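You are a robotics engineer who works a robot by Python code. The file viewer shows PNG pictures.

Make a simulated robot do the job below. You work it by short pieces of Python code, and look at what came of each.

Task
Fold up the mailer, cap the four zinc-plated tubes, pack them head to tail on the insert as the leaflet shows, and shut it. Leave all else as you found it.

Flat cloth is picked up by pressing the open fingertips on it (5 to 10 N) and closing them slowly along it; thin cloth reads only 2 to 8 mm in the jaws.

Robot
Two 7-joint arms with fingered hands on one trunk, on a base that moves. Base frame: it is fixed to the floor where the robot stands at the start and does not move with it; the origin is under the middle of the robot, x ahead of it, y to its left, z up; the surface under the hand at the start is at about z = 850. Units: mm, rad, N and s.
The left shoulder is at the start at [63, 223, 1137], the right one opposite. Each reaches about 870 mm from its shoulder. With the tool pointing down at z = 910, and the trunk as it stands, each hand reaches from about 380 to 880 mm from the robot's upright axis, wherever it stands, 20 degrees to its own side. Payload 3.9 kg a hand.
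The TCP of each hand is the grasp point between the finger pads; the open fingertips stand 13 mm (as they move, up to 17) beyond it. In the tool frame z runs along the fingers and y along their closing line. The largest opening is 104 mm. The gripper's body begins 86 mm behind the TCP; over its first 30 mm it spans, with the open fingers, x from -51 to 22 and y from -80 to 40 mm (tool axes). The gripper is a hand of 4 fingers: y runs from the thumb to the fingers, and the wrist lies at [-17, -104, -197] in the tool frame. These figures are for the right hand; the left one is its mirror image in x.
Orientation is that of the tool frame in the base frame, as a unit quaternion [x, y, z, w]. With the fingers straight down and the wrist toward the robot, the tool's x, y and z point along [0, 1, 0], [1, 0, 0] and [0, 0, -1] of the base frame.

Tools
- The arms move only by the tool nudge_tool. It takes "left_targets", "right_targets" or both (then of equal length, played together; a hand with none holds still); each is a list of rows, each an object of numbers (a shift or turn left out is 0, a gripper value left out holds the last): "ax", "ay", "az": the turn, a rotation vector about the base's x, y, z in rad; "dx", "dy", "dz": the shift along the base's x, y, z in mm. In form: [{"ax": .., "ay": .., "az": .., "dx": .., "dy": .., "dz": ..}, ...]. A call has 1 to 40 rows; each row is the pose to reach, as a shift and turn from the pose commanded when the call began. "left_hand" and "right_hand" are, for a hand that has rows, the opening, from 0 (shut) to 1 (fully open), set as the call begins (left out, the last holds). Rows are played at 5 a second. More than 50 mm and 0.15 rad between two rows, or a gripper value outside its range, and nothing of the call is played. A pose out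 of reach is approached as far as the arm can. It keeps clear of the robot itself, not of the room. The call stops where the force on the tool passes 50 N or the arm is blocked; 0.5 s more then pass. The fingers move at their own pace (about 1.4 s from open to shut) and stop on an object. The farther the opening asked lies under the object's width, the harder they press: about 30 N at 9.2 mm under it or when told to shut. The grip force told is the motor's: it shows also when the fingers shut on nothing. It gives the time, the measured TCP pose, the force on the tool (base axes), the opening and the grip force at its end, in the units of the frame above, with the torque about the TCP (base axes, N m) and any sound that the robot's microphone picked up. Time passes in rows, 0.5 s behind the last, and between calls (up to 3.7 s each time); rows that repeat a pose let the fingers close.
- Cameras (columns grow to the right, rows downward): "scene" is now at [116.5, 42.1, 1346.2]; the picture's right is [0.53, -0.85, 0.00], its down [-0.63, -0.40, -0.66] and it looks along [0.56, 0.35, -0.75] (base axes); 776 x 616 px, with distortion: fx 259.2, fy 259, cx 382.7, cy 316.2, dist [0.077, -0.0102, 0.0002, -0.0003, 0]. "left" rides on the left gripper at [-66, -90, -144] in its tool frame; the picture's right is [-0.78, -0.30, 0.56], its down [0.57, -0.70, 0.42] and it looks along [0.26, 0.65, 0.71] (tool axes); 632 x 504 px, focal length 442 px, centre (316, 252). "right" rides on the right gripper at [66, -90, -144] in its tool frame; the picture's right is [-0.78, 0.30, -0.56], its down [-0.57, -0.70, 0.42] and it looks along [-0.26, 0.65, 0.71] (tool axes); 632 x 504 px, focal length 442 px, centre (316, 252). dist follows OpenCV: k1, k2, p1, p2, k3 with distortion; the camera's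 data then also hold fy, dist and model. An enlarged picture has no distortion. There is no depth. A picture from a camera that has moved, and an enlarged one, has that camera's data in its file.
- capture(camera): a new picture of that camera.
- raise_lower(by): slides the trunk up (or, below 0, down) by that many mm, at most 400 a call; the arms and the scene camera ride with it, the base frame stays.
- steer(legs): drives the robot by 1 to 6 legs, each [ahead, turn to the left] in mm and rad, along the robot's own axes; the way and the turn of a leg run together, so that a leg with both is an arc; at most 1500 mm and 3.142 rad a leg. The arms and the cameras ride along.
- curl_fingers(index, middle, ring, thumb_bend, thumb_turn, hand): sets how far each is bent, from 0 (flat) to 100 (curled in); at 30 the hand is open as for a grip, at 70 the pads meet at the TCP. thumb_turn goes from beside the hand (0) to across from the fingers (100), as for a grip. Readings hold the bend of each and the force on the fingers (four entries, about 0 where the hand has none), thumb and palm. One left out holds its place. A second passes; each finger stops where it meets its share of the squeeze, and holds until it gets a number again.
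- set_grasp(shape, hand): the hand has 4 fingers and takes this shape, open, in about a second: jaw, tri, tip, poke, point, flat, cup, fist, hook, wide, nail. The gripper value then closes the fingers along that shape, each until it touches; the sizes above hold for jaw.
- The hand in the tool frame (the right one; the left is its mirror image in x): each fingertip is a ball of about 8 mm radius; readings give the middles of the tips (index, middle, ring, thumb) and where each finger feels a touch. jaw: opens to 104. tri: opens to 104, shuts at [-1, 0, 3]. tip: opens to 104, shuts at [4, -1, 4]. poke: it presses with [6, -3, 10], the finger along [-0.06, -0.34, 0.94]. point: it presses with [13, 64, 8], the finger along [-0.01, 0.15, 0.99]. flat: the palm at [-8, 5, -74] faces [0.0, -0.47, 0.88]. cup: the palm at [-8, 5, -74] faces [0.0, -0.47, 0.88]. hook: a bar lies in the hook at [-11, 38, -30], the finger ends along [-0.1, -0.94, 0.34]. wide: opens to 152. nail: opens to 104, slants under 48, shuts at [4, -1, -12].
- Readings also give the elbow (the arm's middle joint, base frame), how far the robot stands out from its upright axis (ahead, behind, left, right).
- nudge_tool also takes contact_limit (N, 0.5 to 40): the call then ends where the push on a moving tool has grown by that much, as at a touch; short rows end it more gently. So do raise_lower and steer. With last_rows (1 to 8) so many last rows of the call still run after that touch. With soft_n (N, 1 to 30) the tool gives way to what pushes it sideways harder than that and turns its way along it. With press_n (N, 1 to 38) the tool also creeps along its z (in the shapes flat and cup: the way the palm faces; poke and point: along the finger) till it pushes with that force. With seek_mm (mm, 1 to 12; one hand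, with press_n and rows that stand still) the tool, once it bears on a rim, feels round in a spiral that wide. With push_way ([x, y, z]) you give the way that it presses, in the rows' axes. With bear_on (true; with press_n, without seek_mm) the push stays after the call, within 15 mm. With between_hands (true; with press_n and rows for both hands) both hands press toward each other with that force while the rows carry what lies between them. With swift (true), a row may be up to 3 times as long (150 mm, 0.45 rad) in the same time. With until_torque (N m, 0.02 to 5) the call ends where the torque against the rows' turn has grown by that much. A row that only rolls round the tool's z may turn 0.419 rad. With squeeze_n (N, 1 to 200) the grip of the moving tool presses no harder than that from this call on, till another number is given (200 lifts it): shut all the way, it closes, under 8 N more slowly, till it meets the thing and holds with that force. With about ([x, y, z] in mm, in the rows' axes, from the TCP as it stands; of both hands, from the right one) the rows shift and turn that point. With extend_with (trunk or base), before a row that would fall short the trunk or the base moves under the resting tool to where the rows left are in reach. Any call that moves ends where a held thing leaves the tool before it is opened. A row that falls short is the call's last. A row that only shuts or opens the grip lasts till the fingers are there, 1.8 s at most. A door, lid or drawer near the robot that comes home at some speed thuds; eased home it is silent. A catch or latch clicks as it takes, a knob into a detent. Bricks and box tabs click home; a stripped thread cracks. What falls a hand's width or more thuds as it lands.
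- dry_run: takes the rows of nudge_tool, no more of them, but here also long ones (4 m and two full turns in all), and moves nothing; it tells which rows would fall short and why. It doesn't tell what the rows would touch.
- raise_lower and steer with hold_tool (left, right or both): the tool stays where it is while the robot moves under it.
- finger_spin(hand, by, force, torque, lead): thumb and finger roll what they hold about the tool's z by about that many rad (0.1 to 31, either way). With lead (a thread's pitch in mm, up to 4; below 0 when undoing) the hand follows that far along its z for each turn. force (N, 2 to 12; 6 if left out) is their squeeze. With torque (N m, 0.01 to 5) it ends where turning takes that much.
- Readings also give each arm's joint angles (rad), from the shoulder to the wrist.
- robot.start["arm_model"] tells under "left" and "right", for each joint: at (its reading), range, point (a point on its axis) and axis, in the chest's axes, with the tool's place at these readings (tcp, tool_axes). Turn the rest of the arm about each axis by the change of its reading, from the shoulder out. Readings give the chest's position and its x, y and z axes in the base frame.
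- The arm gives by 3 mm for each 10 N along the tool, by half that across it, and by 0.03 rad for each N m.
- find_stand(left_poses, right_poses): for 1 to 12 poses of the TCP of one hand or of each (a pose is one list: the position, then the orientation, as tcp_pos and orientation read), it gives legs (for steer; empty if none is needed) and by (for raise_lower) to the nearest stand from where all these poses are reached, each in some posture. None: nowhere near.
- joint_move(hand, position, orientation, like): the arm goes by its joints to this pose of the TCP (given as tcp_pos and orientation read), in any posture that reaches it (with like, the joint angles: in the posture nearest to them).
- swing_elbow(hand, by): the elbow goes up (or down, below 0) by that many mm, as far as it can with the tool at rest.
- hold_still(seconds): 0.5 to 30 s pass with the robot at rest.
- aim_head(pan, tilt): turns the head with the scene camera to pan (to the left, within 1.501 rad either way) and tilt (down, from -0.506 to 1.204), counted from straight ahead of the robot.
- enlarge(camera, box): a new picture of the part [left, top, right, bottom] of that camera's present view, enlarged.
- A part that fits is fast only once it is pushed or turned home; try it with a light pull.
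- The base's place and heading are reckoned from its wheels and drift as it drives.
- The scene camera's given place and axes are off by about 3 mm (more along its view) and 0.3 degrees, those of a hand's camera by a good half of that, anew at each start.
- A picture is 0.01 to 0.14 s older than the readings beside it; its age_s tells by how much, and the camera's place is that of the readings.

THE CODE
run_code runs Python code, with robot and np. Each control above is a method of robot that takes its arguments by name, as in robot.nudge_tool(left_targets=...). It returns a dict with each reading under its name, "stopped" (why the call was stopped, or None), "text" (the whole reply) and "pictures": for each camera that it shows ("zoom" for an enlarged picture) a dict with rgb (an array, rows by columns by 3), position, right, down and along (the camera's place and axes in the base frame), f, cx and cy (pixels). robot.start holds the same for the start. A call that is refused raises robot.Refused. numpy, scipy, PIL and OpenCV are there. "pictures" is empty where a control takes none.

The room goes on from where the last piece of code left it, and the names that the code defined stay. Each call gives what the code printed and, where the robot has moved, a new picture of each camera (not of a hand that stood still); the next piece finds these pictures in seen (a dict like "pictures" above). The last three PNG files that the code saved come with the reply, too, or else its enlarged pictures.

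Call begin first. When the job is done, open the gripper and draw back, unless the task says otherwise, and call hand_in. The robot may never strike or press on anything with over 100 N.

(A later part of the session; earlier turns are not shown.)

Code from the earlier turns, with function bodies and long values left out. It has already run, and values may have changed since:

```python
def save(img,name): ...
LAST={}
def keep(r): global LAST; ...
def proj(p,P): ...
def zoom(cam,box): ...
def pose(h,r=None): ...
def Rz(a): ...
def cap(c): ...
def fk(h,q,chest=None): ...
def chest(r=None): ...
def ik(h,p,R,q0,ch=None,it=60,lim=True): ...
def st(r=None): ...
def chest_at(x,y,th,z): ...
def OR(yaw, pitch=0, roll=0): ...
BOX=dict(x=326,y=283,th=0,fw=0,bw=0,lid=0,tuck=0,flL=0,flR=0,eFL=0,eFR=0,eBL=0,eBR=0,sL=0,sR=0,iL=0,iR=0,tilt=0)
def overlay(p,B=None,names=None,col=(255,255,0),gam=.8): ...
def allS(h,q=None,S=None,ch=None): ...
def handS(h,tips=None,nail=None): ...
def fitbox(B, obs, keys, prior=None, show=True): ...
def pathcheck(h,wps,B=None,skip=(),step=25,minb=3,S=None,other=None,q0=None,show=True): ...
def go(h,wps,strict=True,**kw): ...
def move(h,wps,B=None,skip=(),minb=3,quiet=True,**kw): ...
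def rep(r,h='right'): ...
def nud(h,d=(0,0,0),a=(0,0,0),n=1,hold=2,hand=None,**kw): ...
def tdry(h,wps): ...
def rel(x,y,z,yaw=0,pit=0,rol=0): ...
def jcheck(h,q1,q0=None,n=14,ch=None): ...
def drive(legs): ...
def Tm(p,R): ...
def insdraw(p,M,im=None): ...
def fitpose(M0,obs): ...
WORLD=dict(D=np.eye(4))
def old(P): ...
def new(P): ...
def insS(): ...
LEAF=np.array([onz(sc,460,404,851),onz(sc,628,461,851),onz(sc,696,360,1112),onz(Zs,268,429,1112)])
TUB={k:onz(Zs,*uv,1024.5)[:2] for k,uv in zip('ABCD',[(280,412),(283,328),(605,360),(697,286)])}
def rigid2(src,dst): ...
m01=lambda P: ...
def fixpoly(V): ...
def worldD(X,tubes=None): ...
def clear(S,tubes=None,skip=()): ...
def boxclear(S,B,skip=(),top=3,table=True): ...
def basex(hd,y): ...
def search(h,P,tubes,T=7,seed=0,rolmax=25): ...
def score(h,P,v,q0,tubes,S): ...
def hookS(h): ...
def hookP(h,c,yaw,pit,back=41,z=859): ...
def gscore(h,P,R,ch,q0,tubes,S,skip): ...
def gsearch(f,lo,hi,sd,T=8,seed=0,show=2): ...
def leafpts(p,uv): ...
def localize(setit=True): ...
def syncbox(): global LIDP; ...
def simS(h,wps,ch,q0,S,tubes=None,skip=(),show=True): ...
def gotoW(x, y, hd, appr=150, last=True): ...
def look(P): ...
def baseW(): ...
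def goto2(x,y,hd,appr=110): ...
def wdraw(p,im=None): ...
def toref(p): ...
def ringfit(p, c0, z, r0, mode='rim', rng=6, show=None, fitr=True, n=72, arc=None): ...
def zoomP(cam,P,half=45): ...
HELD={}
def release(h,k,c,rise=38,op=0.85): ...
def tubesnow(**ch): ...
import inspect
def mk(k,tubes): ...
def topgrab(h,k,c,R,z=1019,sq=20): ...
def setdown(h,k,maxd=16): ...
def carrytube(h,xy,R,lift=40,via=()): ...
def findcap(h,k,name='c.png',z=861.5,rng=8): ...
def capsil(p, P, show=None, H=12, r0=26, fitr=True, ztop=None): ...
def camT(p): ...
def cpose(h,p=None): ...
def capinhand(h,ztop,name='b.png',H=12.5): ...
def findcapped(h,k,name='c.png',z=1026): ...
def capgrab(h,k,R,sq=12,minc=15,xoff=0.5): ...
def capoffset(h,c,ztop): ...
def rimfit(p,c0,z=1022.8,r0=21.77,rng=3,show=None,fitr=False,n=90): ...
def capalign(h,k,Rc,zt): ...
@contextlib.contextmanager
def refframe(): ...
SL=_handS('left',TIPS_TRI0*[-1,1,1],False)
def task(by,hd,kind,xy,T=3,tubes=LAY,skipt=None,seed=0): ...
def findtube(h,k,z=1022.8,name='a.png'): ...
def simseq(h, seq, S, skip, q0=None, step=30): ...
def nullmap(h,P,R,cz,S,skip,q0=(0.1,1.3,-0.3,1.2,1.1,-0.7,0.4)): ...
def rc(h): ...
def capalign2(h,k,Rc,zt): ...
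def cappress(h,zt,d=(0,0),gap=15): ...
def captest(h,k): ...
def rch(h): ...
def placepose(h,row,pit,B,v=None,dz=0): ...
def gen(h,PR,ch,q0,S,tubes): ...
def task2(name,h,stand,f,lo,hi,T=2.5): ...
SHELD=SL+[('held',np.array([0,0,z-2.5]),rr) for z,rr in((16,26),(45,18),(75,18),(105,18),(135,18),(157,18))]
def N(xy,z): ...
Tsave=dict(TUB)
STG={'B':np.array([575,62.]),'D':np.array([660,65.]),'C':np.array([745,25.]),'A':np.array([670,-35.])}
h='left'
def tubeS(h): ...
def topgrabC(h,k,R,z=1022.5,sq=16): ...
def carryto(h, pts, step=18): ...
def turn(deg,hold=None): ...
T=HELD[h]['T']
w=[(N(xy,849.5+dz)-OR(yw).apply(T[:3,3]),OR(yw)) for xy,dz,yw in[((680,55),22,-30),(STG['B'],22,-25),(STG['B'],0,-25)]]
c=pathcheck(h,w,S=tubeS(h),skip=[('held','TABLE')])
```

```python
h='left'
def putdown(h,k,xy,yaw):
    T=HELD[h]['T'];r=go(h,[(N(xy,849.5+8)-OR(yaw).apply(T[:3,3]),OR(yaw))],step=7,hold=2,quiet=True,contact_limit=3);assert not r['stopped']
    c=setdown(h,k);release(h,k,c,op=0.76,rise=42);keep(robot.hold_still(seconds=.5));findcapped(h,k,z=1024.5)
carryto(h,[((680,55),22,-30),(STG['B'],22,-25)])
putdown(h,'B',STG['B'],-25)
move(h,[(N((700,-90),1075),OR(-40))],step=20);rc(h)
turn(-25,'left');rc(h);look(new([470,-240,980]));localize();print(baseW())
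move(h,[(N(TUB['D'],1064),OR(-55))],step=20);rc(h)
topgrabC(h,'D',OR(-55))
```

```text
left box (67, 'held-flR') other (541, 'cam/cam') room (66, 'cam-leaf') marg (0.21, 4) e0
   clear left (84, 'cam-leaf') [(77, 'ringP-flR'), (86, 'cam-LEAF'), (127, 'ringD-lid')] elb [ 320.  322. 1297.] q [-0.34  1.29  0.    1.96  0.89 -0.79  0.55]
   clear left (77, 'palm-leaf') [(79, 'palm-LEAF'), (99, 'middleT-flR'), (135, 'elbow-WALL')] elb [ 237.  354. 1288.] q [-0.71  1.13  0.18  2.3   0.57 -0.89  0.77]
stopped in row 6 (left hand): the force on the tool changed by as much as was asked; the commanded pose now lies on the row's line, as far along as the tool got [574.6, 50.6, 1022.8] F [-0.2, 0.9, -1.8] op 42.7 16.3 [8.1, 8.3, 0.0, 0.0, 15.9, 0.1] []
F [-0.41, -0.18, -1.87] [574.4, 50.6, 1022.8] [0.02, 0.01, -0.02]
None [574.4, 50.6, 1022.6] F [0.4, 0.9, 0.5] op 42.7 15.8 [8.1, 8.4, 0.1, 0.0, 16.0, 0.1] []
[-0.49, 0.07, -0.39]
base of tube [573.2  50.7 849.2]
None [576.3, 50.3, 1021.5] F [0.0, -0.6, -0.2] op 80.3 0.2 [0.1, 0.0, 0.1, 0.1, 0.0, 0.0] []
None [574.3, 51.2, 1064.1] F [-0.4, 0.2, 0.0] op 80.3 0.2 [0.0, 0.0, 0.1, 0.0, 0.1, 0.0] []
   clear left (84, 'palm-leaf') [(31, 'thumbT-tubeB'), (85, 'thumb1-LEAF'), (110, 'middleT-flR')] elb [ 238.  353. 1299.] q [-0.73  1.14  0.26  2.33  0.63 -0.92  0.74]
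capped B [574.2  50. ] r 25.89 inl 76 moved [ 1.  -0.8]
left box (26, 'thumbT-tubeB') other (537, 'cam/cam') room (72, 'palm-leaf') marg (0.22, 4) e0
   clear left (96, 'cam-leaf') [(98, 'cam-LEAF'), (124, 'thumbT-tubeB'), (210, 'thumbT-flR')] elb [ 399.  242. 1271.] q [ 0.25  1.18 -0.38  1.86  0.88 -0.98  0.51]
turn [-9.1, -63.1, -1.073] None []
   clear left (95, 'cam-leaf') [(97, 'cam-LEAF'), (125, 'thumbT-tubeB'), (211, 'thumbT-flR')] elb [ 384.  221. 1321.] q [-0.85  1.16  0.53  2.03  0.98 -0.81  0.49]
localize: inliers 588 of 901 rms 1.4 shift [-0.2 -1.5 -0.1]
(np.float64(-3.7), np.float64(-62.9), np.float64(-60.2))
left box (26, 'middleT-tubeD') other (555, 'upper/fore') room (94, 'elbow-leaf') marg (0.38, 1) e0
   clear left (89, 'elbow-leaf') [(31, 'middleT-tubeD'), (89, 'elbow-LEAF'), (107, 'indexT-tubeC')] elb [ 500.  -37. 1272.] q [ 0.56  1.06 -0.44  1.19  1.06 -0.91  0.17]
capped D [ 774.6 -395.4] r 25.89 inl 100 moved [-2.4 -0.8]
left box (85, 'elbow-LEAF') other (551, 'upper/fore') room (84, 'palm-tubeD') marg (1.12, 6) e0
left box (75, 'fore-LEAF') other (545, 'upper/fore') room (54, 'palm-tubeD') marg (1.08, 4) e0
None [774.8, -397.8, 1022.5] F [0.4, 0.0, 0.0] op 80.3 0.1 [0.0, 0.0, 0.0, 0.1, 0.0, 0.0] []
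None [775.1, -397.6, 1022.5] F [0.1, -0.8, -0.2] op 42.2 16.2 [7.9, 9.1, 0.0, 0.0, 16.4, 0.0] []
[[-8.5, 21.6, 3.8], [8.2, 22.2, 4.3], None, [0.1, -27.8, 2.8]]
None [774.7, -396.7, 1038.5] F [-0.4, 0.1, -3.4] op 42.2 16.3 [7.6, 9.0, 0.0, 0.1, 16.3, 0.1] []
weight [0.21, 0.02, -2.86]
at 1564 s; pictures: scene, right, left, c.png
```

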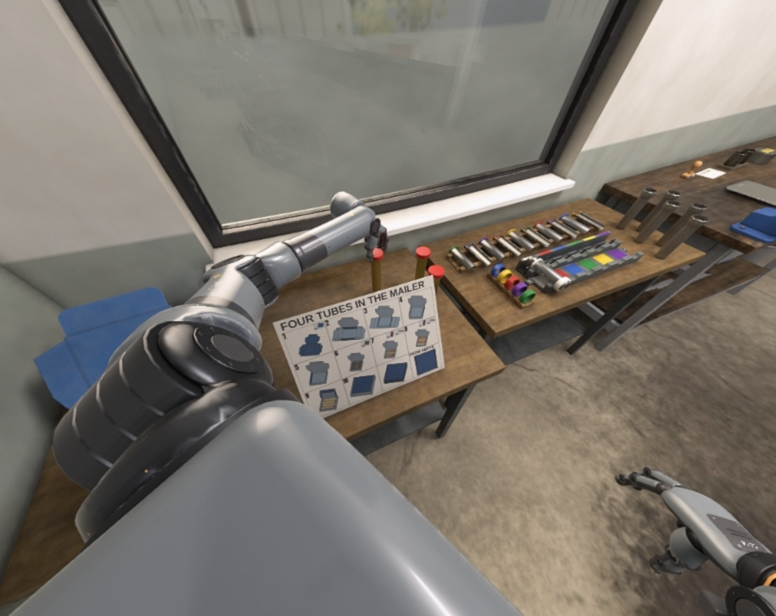

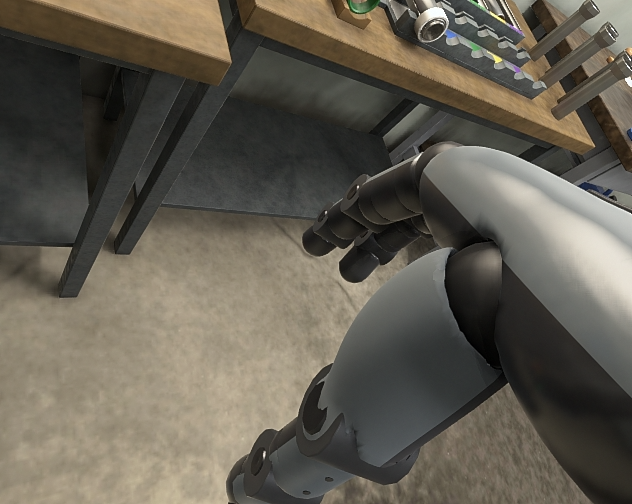

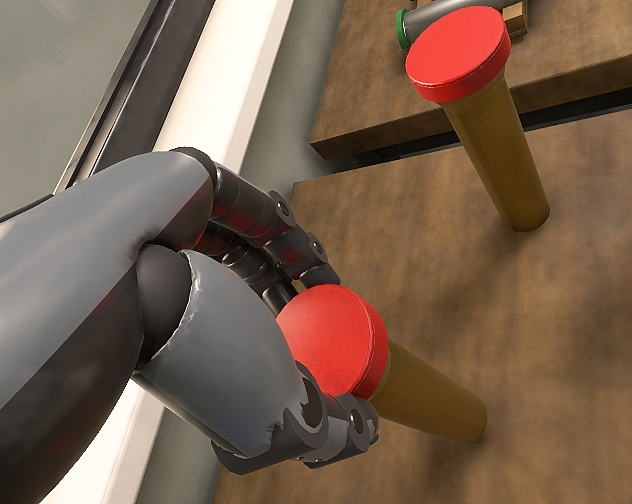

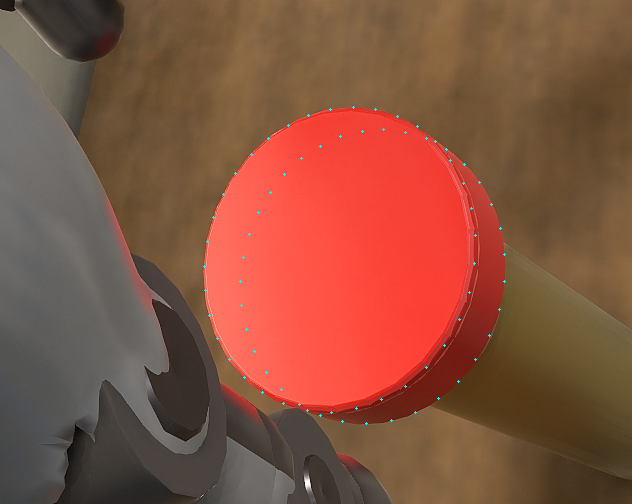

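```python
h='left'
carryto(h,[((730,-220),22,-55),((710,-90),22,-50)])
turn(22,'left');rc(h)
carryto(h,[((690,10),22,-55),(STG['D'],22,-55)])
putdown(h,'D',STG['D'],-55)
move(h,[(N((700,-130),1080),OR(-50))],step=20);rc(h)
turn(-30,'left');rc(h);look(new([470,-240,980]));localize();print(baseW())
for k in 'AC':
  for yaw in (-55,-70,-85):
    print(k,yaw,*simseq(h,[(N(TUB[k],1080),OR(yaw),None),(N(TUB[k],1022),OR(yaw),None)],SL,[('','tube'+k)]))
```

```text
left box (79, 'cam-LEAF') other (561, 'upper/fore') room (77, 'cam-leaf') marg (0.29, 1) e0
   clear left (89, 'cam-leaf') [(91, 'cam-LEAF'), (200, 'fore-tubeB'), (211, 'middleD-SILL')] elb [ 468.  125. 1326.] q [-0.24  1.41 -0.07  1.75  1.13 -0.69  0.36]
   clear left (76, 'cam-leaf') [(78, 'cam-LEAF'), (129, 'thumbD-tubeB'), (203, 'thumbD-flR')] elb [ 404.  214. 1344.] q [-0.87  1.27  0.45  1.91  1.18 -0.62  0.25]
turn [-7.0, -62.9, -0.676] None []
   clear left (76, 'cam-leaf') [(78, 'cam-LEAF'), (125, 'thumbD-tubeB'), (198, 'thumbD-flR')] elb [ 404.  239. 1283.] q [ 0.18  1.25 -0.39  1.79  1.05 -0.82  0.27]
left box (30, 'held-tubeB') other (592, 'cam/indexP') room (73, 'cam-leaf') marg (0.53, 1) e0
   clear left (89, 'cam-leaf') [(62, 'thumbD-tubeB'), (91, 'cam-LEAF'), (109, 'thumbT-flR')] elb [ 370.  291. 1339.] q [-0.19  1.46 -0.13  1.85  1.41 -0.65 -0.05]
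   clear left (92, 'palm-tubeB') [(39, 'thumbT-tubeB'), (69, 'thumbT-flR'), (116, 'thumbT-lid')] elb [ 336.  320. 1367.] q [-0.59  1.52  0.2   1.92  1.55 -0.59 -0.18]
stopped in row 6 (left hand): the force on the tool changed by as much as was asked; the commanded pose now lies on the row's line, as far along as the tool got [658.6, 47.6, 1022.4] F [0.8, 0.1, -1.5] op 41.6 16.0 [7.1, 10.7, 0.0, 0.0, 17.1, 0.0] []
F [-0.47, -0.17, -1.8] [657.1, 46.8, 1022.9] [-0.01, -0.01, 0.01]
None [657.2, 46.6, 1022.7] F [-1.3, -0.7, -0.7] op 41.6 16.2 [7.2, 10.5, 0.0, 0.0, 17.1, 0.1] []
[-0.11, 0.1, -0.43]
base of tube [656.8  49.6 849.7]
None [657.9, 46.4, 1021.9] F [-1.0, -0.3, 0.0] op 80.6 0.0 [0.0, 0.0, 0.1, 0.0, 0.0, 0.0] []
None [658.4, 45.8, 1063.7] F [-1.1, -0.4, 0.7] op 80.6 0.1 [0.0, 0.0, 0.0, 0.1, 0.0, 0.0] []
   clear left (96, 'palm-tubeD') [(33, 'thumbT-tubeD'), (46, 'thumbT-tubeB'), (77, 'thumbT-flR')] elb [ 328.  325. 1368.] q [-0.65  1.49  0.3   1.95  1.56 -0.64 -0.18]
capped D [657.6  48.5] r 26.07 inl 70 moved [ 0.8 -1.1]
left box (28, 'thumbT-tubeD') other (546, 'cam/indexK') room (87, 'cam-leaf') marg (0.56, 4) e0
   clear left (98, 'cam-leaf') [(100, 'cam-LEAF'), (131, 'thumbT-tubeD'), (152, 'thumbT-tubeB')] elb [ 420.  224. 1293.] q [ 0.31  1.27 -0.46  1.84  1.04 -0.89  0.37]
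turn [-6.6, -60.2, -1.213] None []
   clear left (97, 'cam-leaf') [(99, 'cam-LEAF'), (140, 'thumbT-tubeD'), (159, 'thumbT-tubeB')] elb [ 405.  188. 1356.] q [-1.08  1.17  0.69  2.01  1.19 -0.68  0.29]
localize: inliers 494 of 845 rms 1.4 shift [-0.6 -1.  -0.1]
(np.float64(-1.2), np.float64(-60.2), np.float64(-68.0))
A -55 (38, 'fore-LEAF') (0.07, 1) 0 [ 0.59  1.   -0.68  1.35  0.73 -0.9   0.74] [ 485. -123. 1256.]
A -70 (31, 'cam-LEAF') (0.07, 1) 0 [ 0.6   1.02 -0.67  1.31  0.98 -0.81  0.34] [ 489. -122. 1264.]
A -85 (33, 'cam-LEAF') (0.07, 1) 0 [ 0.64  1.01 -0.63  1.22  1.26 -0.83 -0.13] [ 489. -132. 1269.]
C -55 (48, 'thumbD-tubeA') (0.07, 1) 0 [ 0.89  0.82 -0.7   0.65  1.04 -0.76  0.2 ] [ 460. -210. 1281.]
C -70 (57, 'thumbD-tubeA') (0.07, 1) 6 [ 1.03  0.83 -0.94  0.45  1.59 -0.74 -0.35] [ 456. -232. 1308.]
C -85 (45, 'indexT-tubeA') (0.07, 1) 32 [ 1.13  0.71 -0.7   0.14  1.62 -0.92 -0.9 ] [ 433. -266. 1324.]
at 1597 s; pictures: scene, right, left, c.png
```

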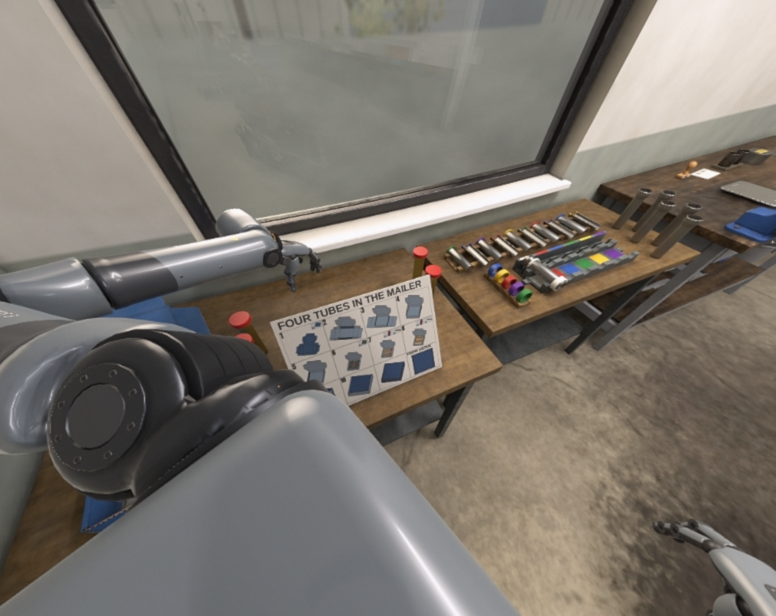

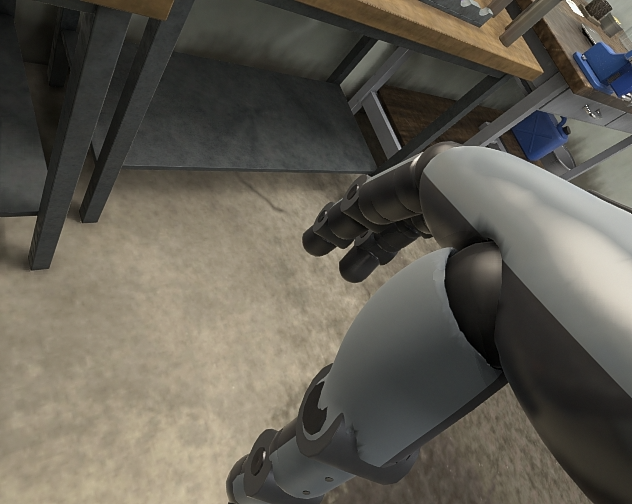

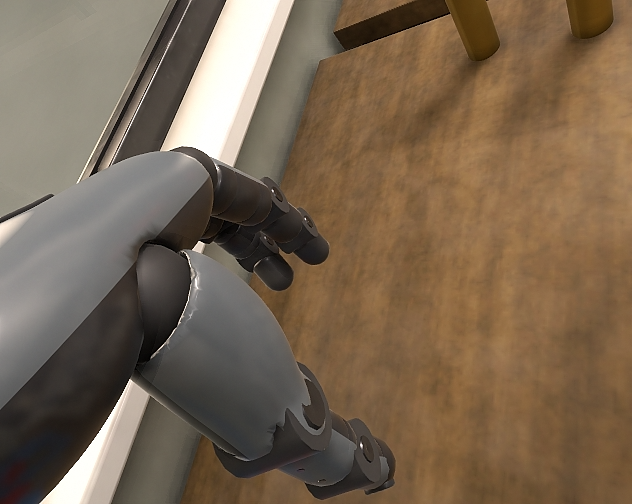

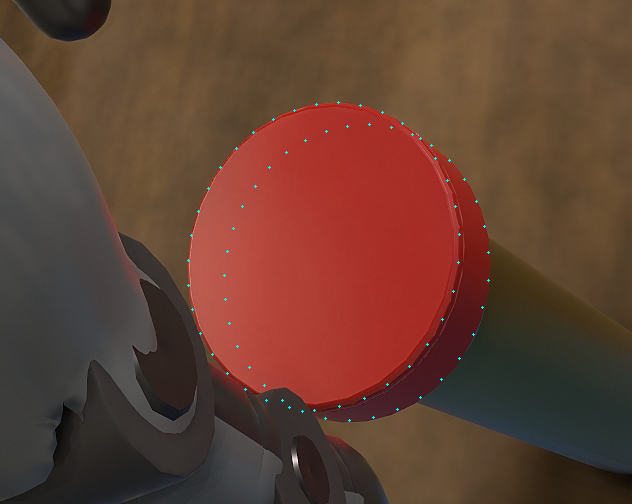

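```python
h='left';STG['C']=np.array([752,25.]);STG['A']=np.array([672,-48.])
move(h,[(N((730,-350),1085),OR(-52))],step=22);rc(h)
move(h,[(N(TUB['C'],1075),OR(-52))],step=18);rc(h)
move(h,[(N(TUB['C'],1062),OR(-52))],step=10);rc(h)
topgrabC(h,'C',OR(-52));rc(h)
carryto(h,[((755,-400),22,-52),((745,-230),22,-52),((745,-140),22,-50)])
turn(25,'left');rc(h)
carryto(h,[(STG['C'],22,-55)])
putdown(h,'C',STG['C'],-55)
move(h,[(N((720,-160),1080),OR(-55))],step=20);rc(h)
turn(-20,'left');rc(h);look(new([470,-240,980]));localize();print(baseW())
```

```text
left box (102, 'cam-LEAF') other (600, 'upper/upper') room (100, 'cam-leaf') marg (0.13, 1) e0
   clear left (113, 'cam-leaf') [(115, 'cam-LEAF'), (128, 'indexT-tubeC'), (152, 'indexT-tubeA')] elb [ 498.   30. 1317.] q [-0.07  1.4  -0.11  1.69  1.04 -0.85  0.57]
left box (37, 'indexT-tubeC') other (516, 'upper/fore') room (91, 'elbow-leaf') marg (0.81, 4) e0
   clear left (100, 'fore-leaf') [(42, 'middleT-tubeC'), (65, 'thumbT-tubeA'), (100, 'fore-LEAF')] elb [ 475. -190. 1282.] q [ 0.85  0.89 -0.56  0.84  0.9  -0.92  0.32]
left box (29, 'middleT-tubeC') other (513, 'upper/fore') room (93, 'fore-leaf') marg (0.78, 4) e0
   clear left (92, 'fore-leaf') [(30, 'middleT-tubeC'), (58, 'thumbT-tubeA'), (92, 'fore-LEAF')] elb [ 472. -192. 1280.] q [ 0.84  0.87 -0.57  0.83  0.88 -0.9   0.33]
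capped C [ 740.8 -564.1] r 26.05 inl 76 moved [ 2.9 -0.8]
left box (56, 'thumbT-tubeA') other (507, 'upper/fore') room (84, 'palm-tubeC') marg (0.71, 4) e0
left box (48, 'thumbD-tubeA') other (497, 'upper/fore') room (54, 'palm-tubeC') marg (0.59, 4) e0
None [741.6, -565.5, 1023.9] F [0.4, -0.2, -0.3] op 80.6 0.1 [0.1, 0.0, 0.1, 0.1, 0.1, 0.0] []
None [741.8, -565.6, 1023.5] F [-0.3, 0.0, -1.1] op 41.8 16.1 [7.6, 8.7, 0.1, 0.0, 16.4, 0.0] []
[[-7.8, 21.4, 3.8], [8.9, 21.1, 3.9], None, [-0.1, -27.9, 3.5]]
None [741.8, -564.0, 1038.4] F [1.0, -0.4, -2.6] op 41.4 16.4 [7.3, 8.4, 0.1, 0.0, 15.8, 0.0] []
weight [-0.06, 0.15, -2.8]
   clear left (85, 'fore-leaf') [(57, 'thumbD-tubeA'), (85, 'fore-LEAF'), (195, 'middleD-SILL')] elb [ 460. -210. 1276.] q [ 0.88  0.81 -0.58  0.68  0.91 -0.84  0.26]
left box (58, 'held-tubeA') other (520, 'upper/fore') room (76, 'fore-leaf') marg (0.25, 1) e0
   clear left (90, 'elbow-leaf') [(90, 'elbow-LEAF'), (126, 'indexT-tubeA'), (188, 'elbow-tubeB')] elb [ 501.  -31. 1272.] q [ 0.26  1.22 -0.33  1.42  0.97 -0.86  0.47]
   clear left (98, 'cam-leaf') [(100, 'cam-LEAF'), (200, 'middleD-SILL'), (209, 'ringK-BACK')] elb [ 474.  107. 1344.] q [-0.64  1.42  0.24  1.75  1.16 -0.61  0.43]
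   clear left (103, 'cam-leaf') [(105, 'cam-LEAF'), (150, 'thumbD-tubeD'), (187, 'thumbD-tubeB')] elb [ 430.  161. 1333.] q [-0.88  1.23  0.52  1.79  1.24 -0.66  0.21]
turn [-5.7, -59.2, -0.776] None []
   clear left (99, 'fore-leaf') [(99, 'fore-LEAF'), (149, 'thumbD-tubeD'), (171, 'fore-tubeB')] elb [ 439.  186. 1274.] q [ 0.25  1.22 -0.37  1.66  1.08 -0.85  0.26]
left box (42, 'thumbT-tubeD') other (591, 'upper/fore') room (95, 'palm-tubeD') marg (0.84, 4) e0
   clear left (95, 'palm-tubeD') [(41, 'thumbT-tubeD'), (86, 'thumbD-flR'), (117, 'thumbD-tubeB')] elb [ 399.  257. 1327.] q [-0.24  1.42  0.02  1.62  1.59 -0.75 -0.3 ]
stopped in row 6 (left hand): the force on the tool changed by as much as was asked; the commanded pose now lies on the row's line, as far along as the tool got [750.6, 3.7, 1022.7] F [0.0, 0.2, -1.8] op 41.6 15.5 [7.6, 9.6, 0.0, 0.0, 16.7, 0.0] []
F [-0.02, 0.31, -1.74] [750.6, 3.6, 1022.7] [-0.01, -0.01, 0.01]
None [749.0, 2.4, 1023.7] F [-0.2, 0.9, -0.4] op 41.6 16.0 [7.4, 9.7, 0.0, 0.0, 16.8, 0.0] []
[-0.13, 0.46, -1.38]
base of tube [748.8   2.7 849.7]
None [748.9, 2.7, 1023.1] F [-0.5, -0.3, -0.2] op 79.7 0.1 [0.0, 0.0, 0.1, 0.0, 0.0, 0.1] []
None [748.8, 4.5, 1064.7] F [0.4, -0.2, 0.5] op 79.7 0.1 [0.0, 0.0, 0.1, 0.0, 0.0, 0.0] []
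   clear left (95, 'palm-tubeC') [(31, 'indexT-tubeC'), (43, 'thumbT-tubeD'), (84, 'thumbT-flR')] elb [ 395.  258. 1329.] q [-0.25  1.43  0.08  1.62  1.62 -0.79 -0.31]
capped C [748.3   7.2] r 25.85 inl 69 moved [-0.5  4.5]
left box (29, 'thumbT-tubeC') other (590, 'cam/indexK') room (97, 'palm-tubeC') marg (0.74, 4) e0
   clear left (110, 'cam-leaf') [(112, 'cam-LEAF'), (134, 'thumbT-tubeC'), (161, 'thumbT-tubeD')] elb [ 443.  189. 1287.] q [ 0.26  1.26 -0.35  1.76  1.13 -0.91  0.24]
turn [-8.2, -62.6, -1.13] None []
   clear left (110, 'cam-leaf') [(112, 'cam-LEAF'), (140, 'thumbT-tubeC'), (167, 'thumbT-tubeD')] elb [ 435.  170. 1340.] q [-0.77  1.32  0.49  1.89  1.26 -0.74  0.21]
localize: inliers 553 of 884 rms 1.3 shift [0.2 0.2 0.1]
(np.float64(-2.7), np.float64(-62.4), np.float64(-63.2))
at 1643 s; pictures: scene, right, left, c.png
```

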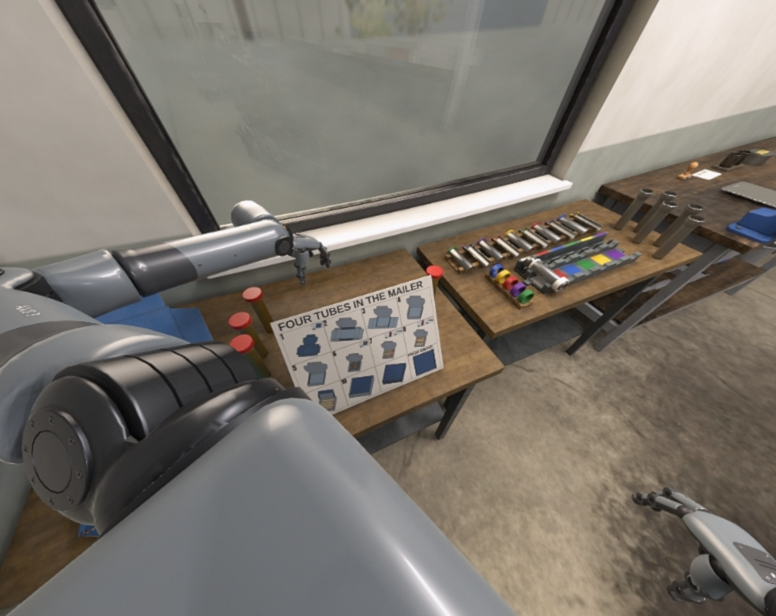

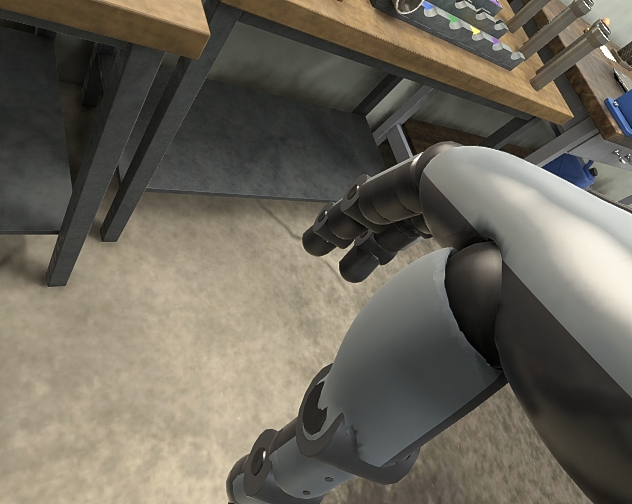

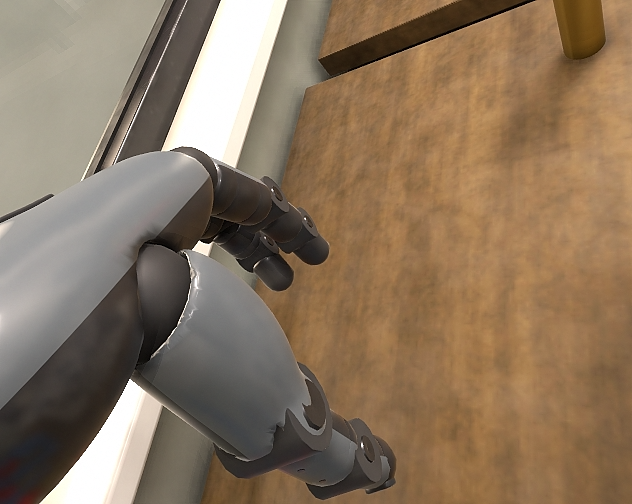

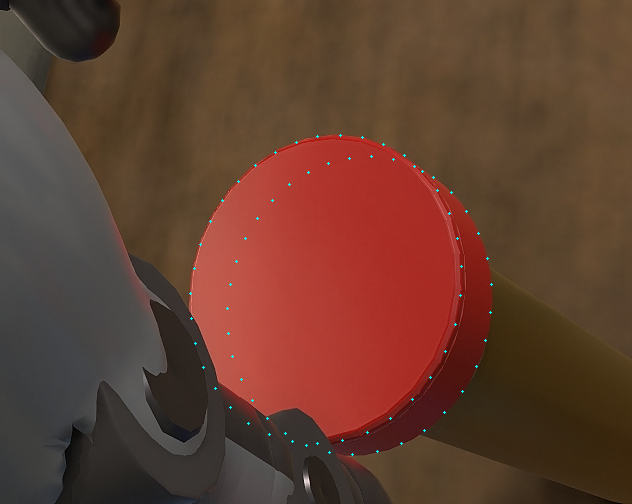

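```python
h='left'
move(h,[(N((720,-400),1090),OR(-55))],step=22);rc(h)
move(h,[(N(TUB['A'],1085),OR(-55))],step=18);rc(h)
move(h,[(N(TUB['A'],1062),OR(-55))],step=10);assert rc(h)>25
topgrabC(h,'A',OR(-55));rc(h)
carryto(h,[((720,-500),24,-55),((720,-300),24,-55),((715,-160),24,-50)])
turn(22,'left');rc(h)
carryto(h,[(STG['A'],24,-45)])
putdown(h,'A',STG['A'],-45)
print(TUB)
```

```text
left box (112, 'cam-LEAF') other (583, 'upper/fore') room (110, 'cam-leaf') marg (0.45, 1) e0
   clear left (105, 'elbow-leaf') [(105, 'elbow-LEAF'), (109, 'indexT-tubeA'), (196, 'elbow-tubeB')] elb [ 505.   -6. 1287.] q [ 0.38  1.24 -0.41  1.57  0.99 -0.96  0.51]
left box (48, 'indexT-tubeA') other (525, 'upper/fore') room (78, 'elbow-leaf') marg (0.94, 6) e0
   clear left (76, 'elbow-leaf') [(50, 'indexT-tubeA'), (65, 'thumb2-LEAF'), (209, 'elbow-tubeB')] elb [ 485. -118. 1259.] q [ 0.7   0.92 -0.61  1.38  0.75 -1.07  0.65]
left box (30, 'middleT-tubeA') other (520, 'upper/fore') room (71, 'elbow-leaf') marg (0.97, 6) e0
   clear left (74, 'fore-leaf') [(30, 'middleT-tubeA'), (65, 'thumbP-LEAF'), (211, 'elbow-tubeB')] elb [ 478. -124. 1251.] q [ 0.7   0.89 -0.65  1.32  0.73 -1.02  0.65]
capped A [ 634.3 -553.3] r 26.00 inl 77 moved [ 3.6 -0.6]
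left box (68, 'thumbP-LEAF') other (519, 'upper/fore') room (68, 'cam-leaf') marg (1.01, 6) e0
left box (41, 'fore-LEAF') other (513, 'upper/fore') room (41, 'fore-leaf') marg (1.04, 6) e0
None [635.9, -555.1, 1021.7] F [-0.5, -0.5, 0.6] op 79.7 0.1 [0.0, 0.0, 0.0, 0.0, 0.0, 0.0] []
None [636.0, -555.1, 1022.0] F [0.9, 0.6, 0.0] op 42.0 16.2 [8.2, 7.9, 0.1, 0.0, 16.2, 0.0] []
[[-8.1, 22.9, 4.2], [9.2, 20.6, 3.7], None, [-0.6, -28.1, 2.7]]
None [636.4, -554.7, 1037.3] F [-1.1, -0.5, -3.0] op 41.5 16.1 [8.5, 7.5, 0.0, 0.0, 15.7, 0.0] []
weight [0.03, 0.03, -2.62]
   clear left (57, 'fore-leaf') [(57, 'fore-LEAF'), (209, 'elbow-tubeB'), (244, 'elbow-tubeD')] elb [ 473. -128. 1246.] q [ 0.7   0.85 -0.66  1.26  0.71 -0.97  0.64]
left box (57, 'cam-LEAF') other (518, 'upper/fore') room (55, 'cam-leaf') marg (0.27, 1) e0
   clear left (75, 'fore-leaf') [(75, 'fore-LEAF'), (213, 'elbow-tubeB'), (232, 'middleD-SILL')] elb [ 485. -118. 1260.] q [ 0.71  0.92 -0.6   1.13  0.86 -0.92  0.43]
   clear left (81, 'cam-leaf') [(83, 'cam-LEAF'), (212, 'fore-tubeB'), (225, 'middleD-SILL')] elb [ 493.   74. 1325.] q [-0.05  1.44 -0.26  1.72  1.06 -0.7   0.53]
   clear left (79, 'cam-leaf') [(81, 'cam-LEAF'), (140, 'thumbD-tubeC'), (165, 'thumbD-tubeD')] elb [ 446.  165. 1371.] q [-0.87  1.45  0.37  1.88  1.11 -0.52  0.5 ]
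turn [-8.2, -59.7, -0.739] None []
   clear left (82, 'cam-leaf') [(84, 'cam-LEAF'), (136, 'thumbD-tubeC'), (161, 'thumbD-tubeD')] elb [ 440.  192. 1281.] q [ 0.32  1.24 -0.51  1.74  1.01 -0.84  0.39]
left box (56, 'held-tubeC') other (566, 'cam/indexP') room (58, 'cam-leaf') marg (0.51, 4) e0
   clear left (58, 'cam-leaf') [(58, 'thumbT-tubeD'), (60, 'cam-LEAF'), (66, 'middleT-tubeC')] elb [ 390.  275. 1356.] q [-0.28  1.55 -0.17  2.    1.   -0.59  0.59]
stopped in row 6 (left hand): the force on the tool changed by as much as was asked; the commanded pose now lies on the row's line, as far along as the tool got [669.7, -65.7, 1023.3] F [-0.1, -0.3, -1.1] op 41.0 16.3 [8.2, 8.2, 0.0, 0.0, 15.7, 0.0] []
F [0.29, -0.15, -2.52] [669.5, -65.7, 1023.4] [0.01, -0.01, -0.02]
None [668.4, -65.7, 1023.1] F [0.7, 0.1, -1.0] op 41.0 15.6 [8.3, 8.1, 0.1, 0.0, 15.9, 0.0] []
[0.04, 0.05, -1.24]
base of tube [666.8 -64.4 850.6]
None [668.7, -65.6, 1022.6] F [-0.3, -0.7, 0.7] op 80.8 0.0 [0.1, 0.1, 0.1, 0.0, 0.0, 0.1] []
None [667.6, -64.4, 1064.3] F [0.3, -0.6, 0.3] op 80.8 0.0 [0.0, 0.0, 0.0, 0.0, 0.0, 0.1] []
   clear left (75, 'cam-leaf') [(32, 'thumbT-tubeA'), (58, 'thumbT-tubeD'), (73, 'thumbT-tubeB')] elb [ 388.  273. 1372.] q [-0.32  1.6  -0.1   2.02  1.05 -0.6   0.59]
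capped A [669.  -62.7] r 25.94 inl 74 moved [2.2 1.7]
{'B': array([577.25575104,  61.6708722 ]), 'D': array([660.25347729,  63.76159642]), 'C': array([751.78576564,  26.22321593]), 'A': array([674.28389675, -46.12468576])}
at 1682 s; pictures: scene, right, left, c.png
```

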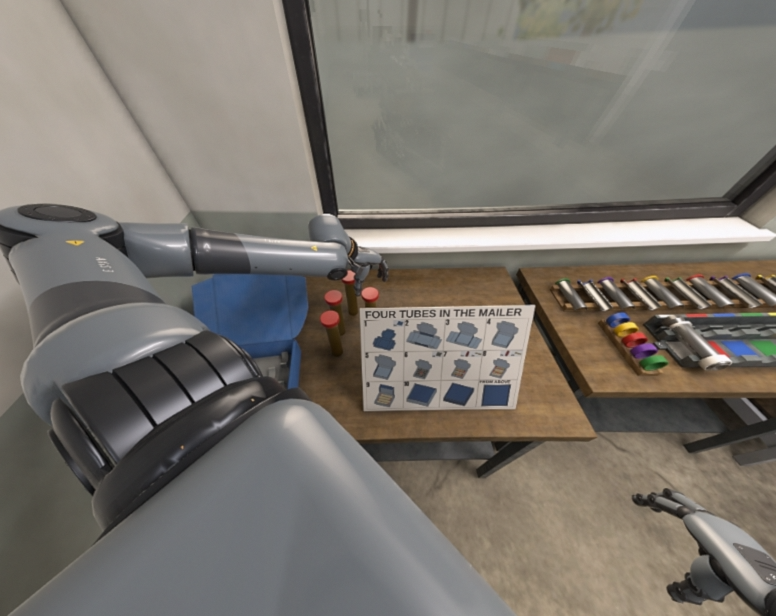

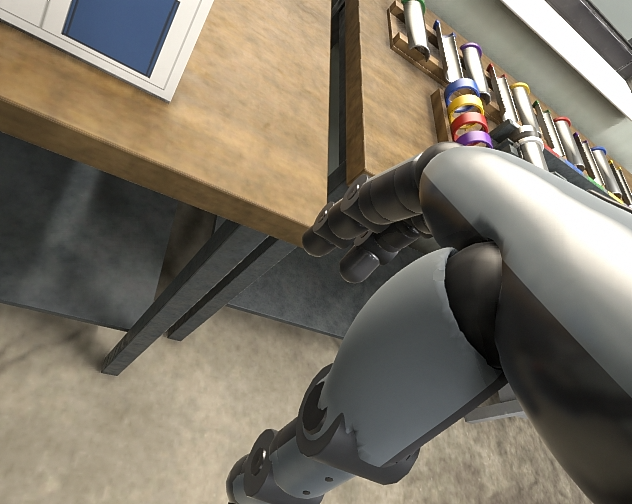

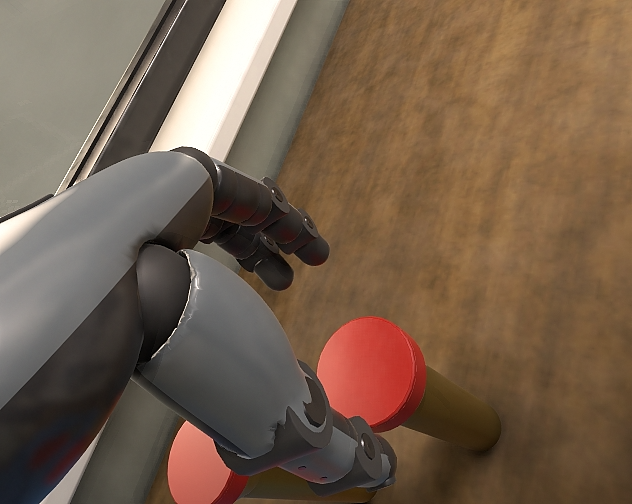

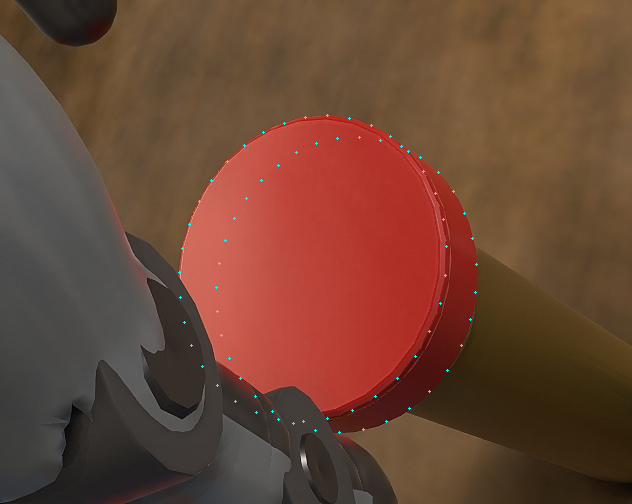

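```python
look(new([470,-240,980]));s=cap('scene');uv=proj(s,new(LEAF));print(uv.round())
x0,y0=uv.min(0);x1,y1=uv.max(0)
z=zoom('scene',[x0+(x1-x0)*.42,y0+(y1-y0)*.3,x1+2,y0+(y1-y0)*.78]);save(z['rgb'],'a.png')
z=zoom('scene',[x0-2,y0+(y1-y0)*.42,x0+(x1-x0)*.6,y1+2]);save(z['rgb'],'b.png')
r=keep(robot.raise_lower(by=1478-chest()[0][2]));rc('left')
move('right',[rel(470,-280,1175,20)],step=25);rc('right')
h='left';Pl,Rl=rel(520,260,1190,0);w=[(pose(h)[0]+[0,0,25],None),(Pl,Rl)];c=pathcheck(h,w);print(c['q'].round(2),tdry(h,w)[:200],fk(h,c['q'],chest())[2][3].round())
q1,e,_=ik(h,Pl,Rl,[0.07,0.52,-0.06,2.27,0.38,-1.6,0.39]);print(q1.round(2));jcheck(h,q1)
```

```text
[[319. 431.]
 [452. 373.]
 [440. 279.]
 [279. 329.]]
   clear left (170, 'palm-leaf') [(115, 'thumbT-LEAF'), (133, 'indexT-tubeA'), (143, 'thumbT-tubeD')] elb [ 390.  273. 1482.] q [-0.32  1.61 -0.11  2.02  1.05 -0.59  0.6 ]
right box (303, 'indexT-TABLE') other (590, 'cam/cam') room (394, 'palm-table') marg (0.12, 4) e0
   clear right (403, 'palm-leaf') [(329, 'indexT-LEAF'), (688, 'indexT-tubeA'), (722, 'indexT-tubeB')] elb [-232. -394. 1244.] q [-0.14  0.64 -0.03  2.32  0.65 -1.37  0.08]
left box (66, 'thumbT-LEAF') other (402, 'cam/cam') room (135, 'palm-leaf') marg (0.24, 4) e0
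[ 0.22  1.28 -0.56  2.27  0.6  -1.13  1.03] every row is in reach
left fingertips at the last pose, as now bent (base frame): [[581.0, -259.0, 1185.0], [596.0, -243.0, 1185.0], [569.0, -192.0, 1243.0], [518.0, -187.0, 1186.0]] [ 426.  209. 1388.]
[ 0.06  0.49 -0.17  2.2   0.29 -1.51  0.43]
left joint path: box (45, 'thumbT-LEAF') other (402, 'cam/cam') room (45, 'thumbT-leaf') zmin 1135
at 1686 s; pictures: scene, right, left, a.png, b.png
```

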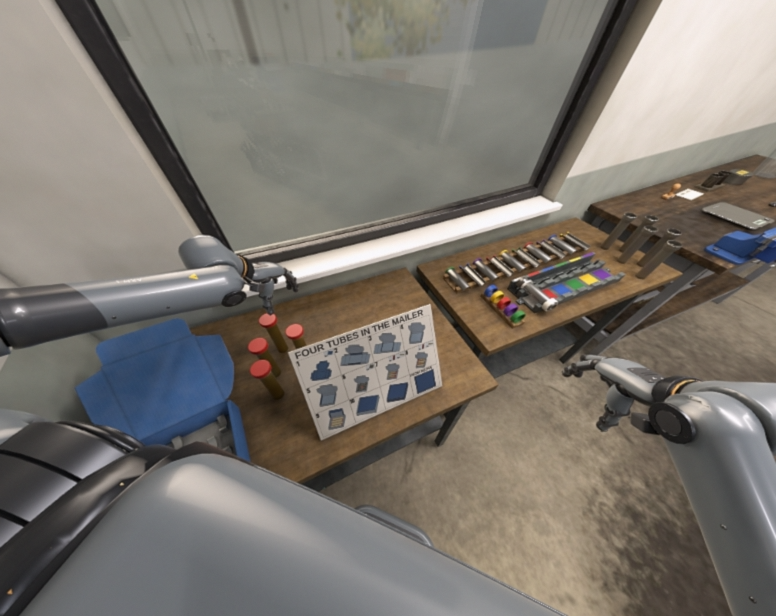

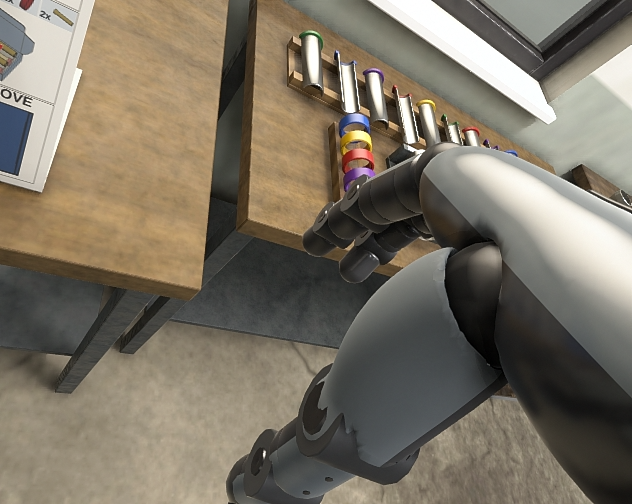

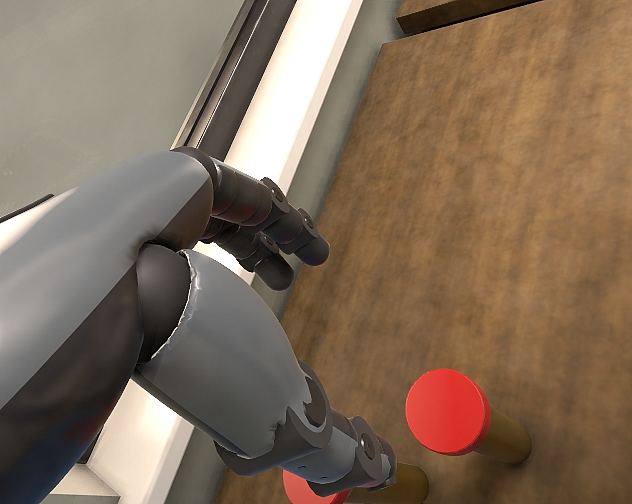

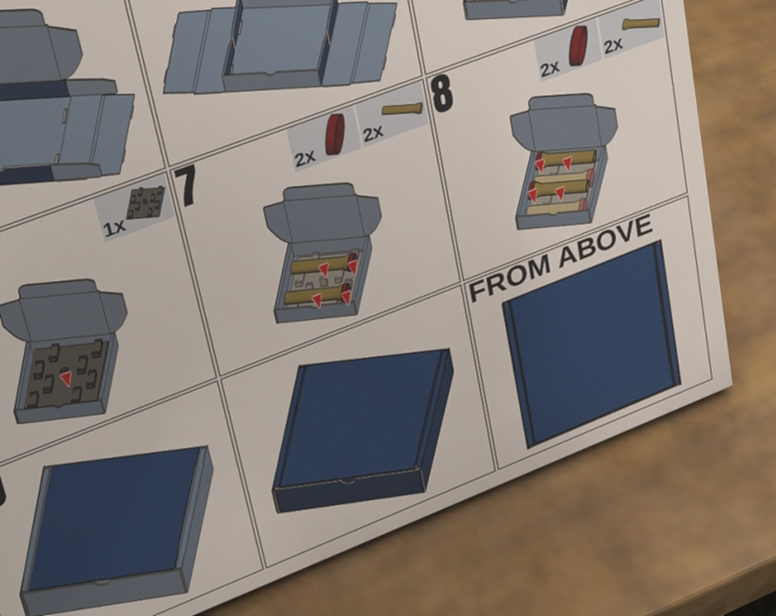

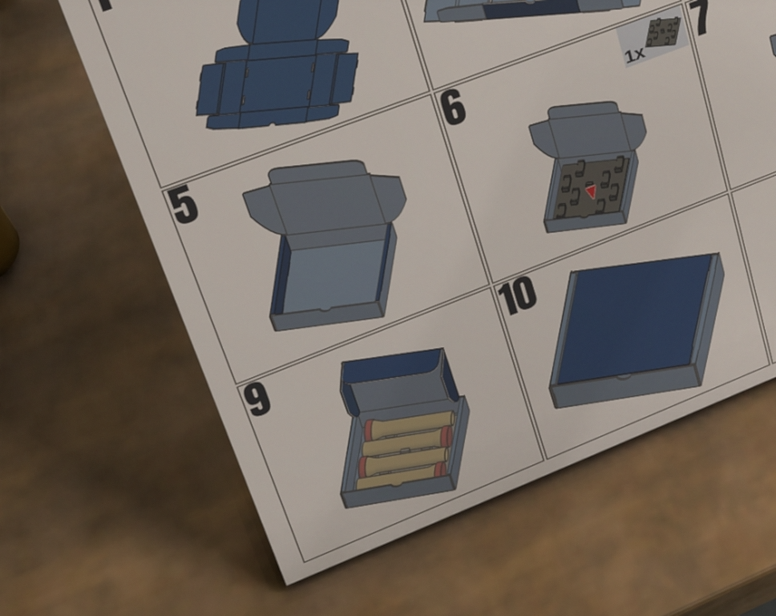

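```python
h='left'
r=go(h,w,step=25,quiet=True);rc(h)
r=keep(robot.swing_elbow(hand=h,by=-170));rc(h);st()
x,y,hd=baseW();print(x,y,hd)
# sweep check of the turn
def sweep(poses):
    w=(999,'')
    for bx,by,bh in poses:
        P=new([bx,by,0]);dth=np.degrees(np.arctan2(WORLD['D'][1,0],WORLD['D'][0,0]));ch=chest_at(P[0],P[1],bh-dth,chest()[0][2])
        for hh in('left','right'):w=min(w,boxclear(allS(hh,None,tubeS(hh),ch),BOX,(),1)[0]+(hh,bh))
    return w
print(sweep([(-40,-28,a) for a in range(-40,21,5)]))
```

```text
clear left (135, 'palm-leaf') [(65, 'thumbT-LEAF'), (225, 'middleT-tubeA'), (260, 'thumbT-tubeB')] elb [ 426.  209. 1382.] q [ 0.22  1.25 -0.54  2.26  0.6  -1.14  1.02]
   clear left (135, 'palm-leaf') [(65, 'thumbT-LEAF'), (224, 'middleT-tubeA'), (229, 'elbow-sR')] elb [ 310.  112. 1220.] q [ 0.06  0.44 -0.15  2.2   0.27 -1.52  0.39]
base [-8.2, -59.7, -0.739] chest [-6.7, -62.2, 1478.0] out [595.0, 244.0, 412.0, 471.0] elb [310.3, 112.2, 1220.0] [-230.1, -388.4, 1242.4] 
 qL [0.059, 0.445, -0.154, 2.196, 0.267, -1.525, 0.393] 
 qR [-0.147, 0.635, -0.028, 2.318, 0.648, -1.367, 0.082]
-2.8 -59.5 -41.0
(48, 'middleT-LEAF', 'right', 15)
at 1690 s; pictures: scene, left
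```

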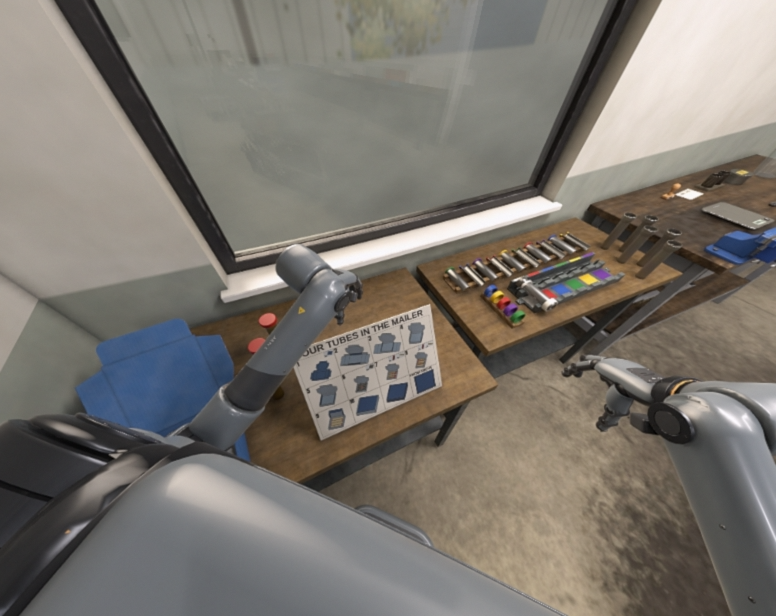

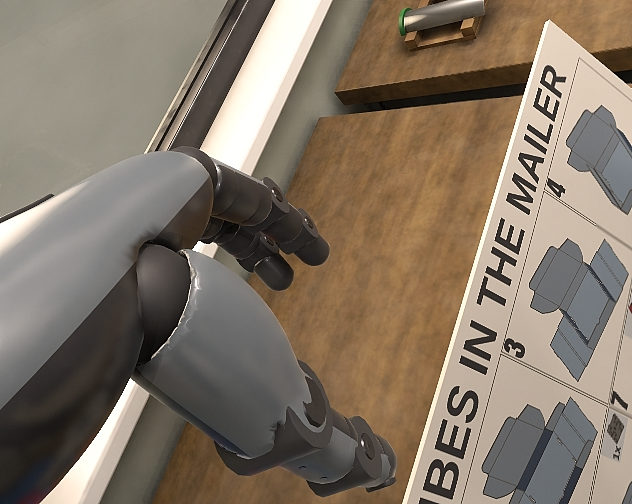

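```python
print(sweep([(-3,-60,a) for a in (-35,-28,-20)]+[(-50,-43,a) for a in range(-20,21,5)]))
drive([(0,np.radians(21)),(-50,0),(0,np.radians(38))])
look(new([470,-240,980]));localize();print(baseW());st();rc('left');rc('right')
look(new([480,200,900]));z=zoomP('scene',new([470,250,900]),half=190);im=z['rgb'].copy();save(im,'a.png')
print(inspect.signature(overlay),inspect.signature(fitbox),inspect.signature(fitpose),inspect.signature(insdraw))
```

```text
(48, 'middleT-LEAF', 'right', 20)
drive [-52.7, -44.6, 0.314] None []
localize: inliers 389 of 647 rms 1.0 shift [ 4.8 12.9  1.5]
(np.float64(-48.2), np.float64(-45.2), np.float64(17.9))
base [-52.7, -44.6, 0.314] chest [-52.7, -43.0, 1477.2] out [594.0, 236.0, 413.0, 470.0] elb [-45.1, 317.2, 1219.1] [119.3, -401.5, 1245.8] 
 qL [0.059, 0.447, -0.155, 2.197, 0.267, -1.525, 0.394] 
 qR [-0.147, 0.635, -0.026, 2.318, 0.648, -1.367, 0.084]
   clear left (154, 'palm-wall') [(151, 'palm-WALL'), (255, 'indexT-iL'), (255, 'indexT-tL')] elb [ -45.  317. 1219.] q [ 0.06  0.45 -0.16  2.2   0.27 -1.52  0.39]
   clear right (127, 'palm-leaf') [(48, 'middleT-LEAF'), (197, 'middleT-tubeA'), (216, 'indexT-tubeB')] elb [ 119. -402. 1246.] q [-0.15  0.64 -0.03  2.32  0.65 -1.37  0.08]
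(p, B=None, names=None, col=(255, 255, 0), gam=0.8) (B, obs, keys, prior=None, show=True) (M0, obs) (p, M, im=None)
at 1698 s; pictures: scene, right, left, a.png
```

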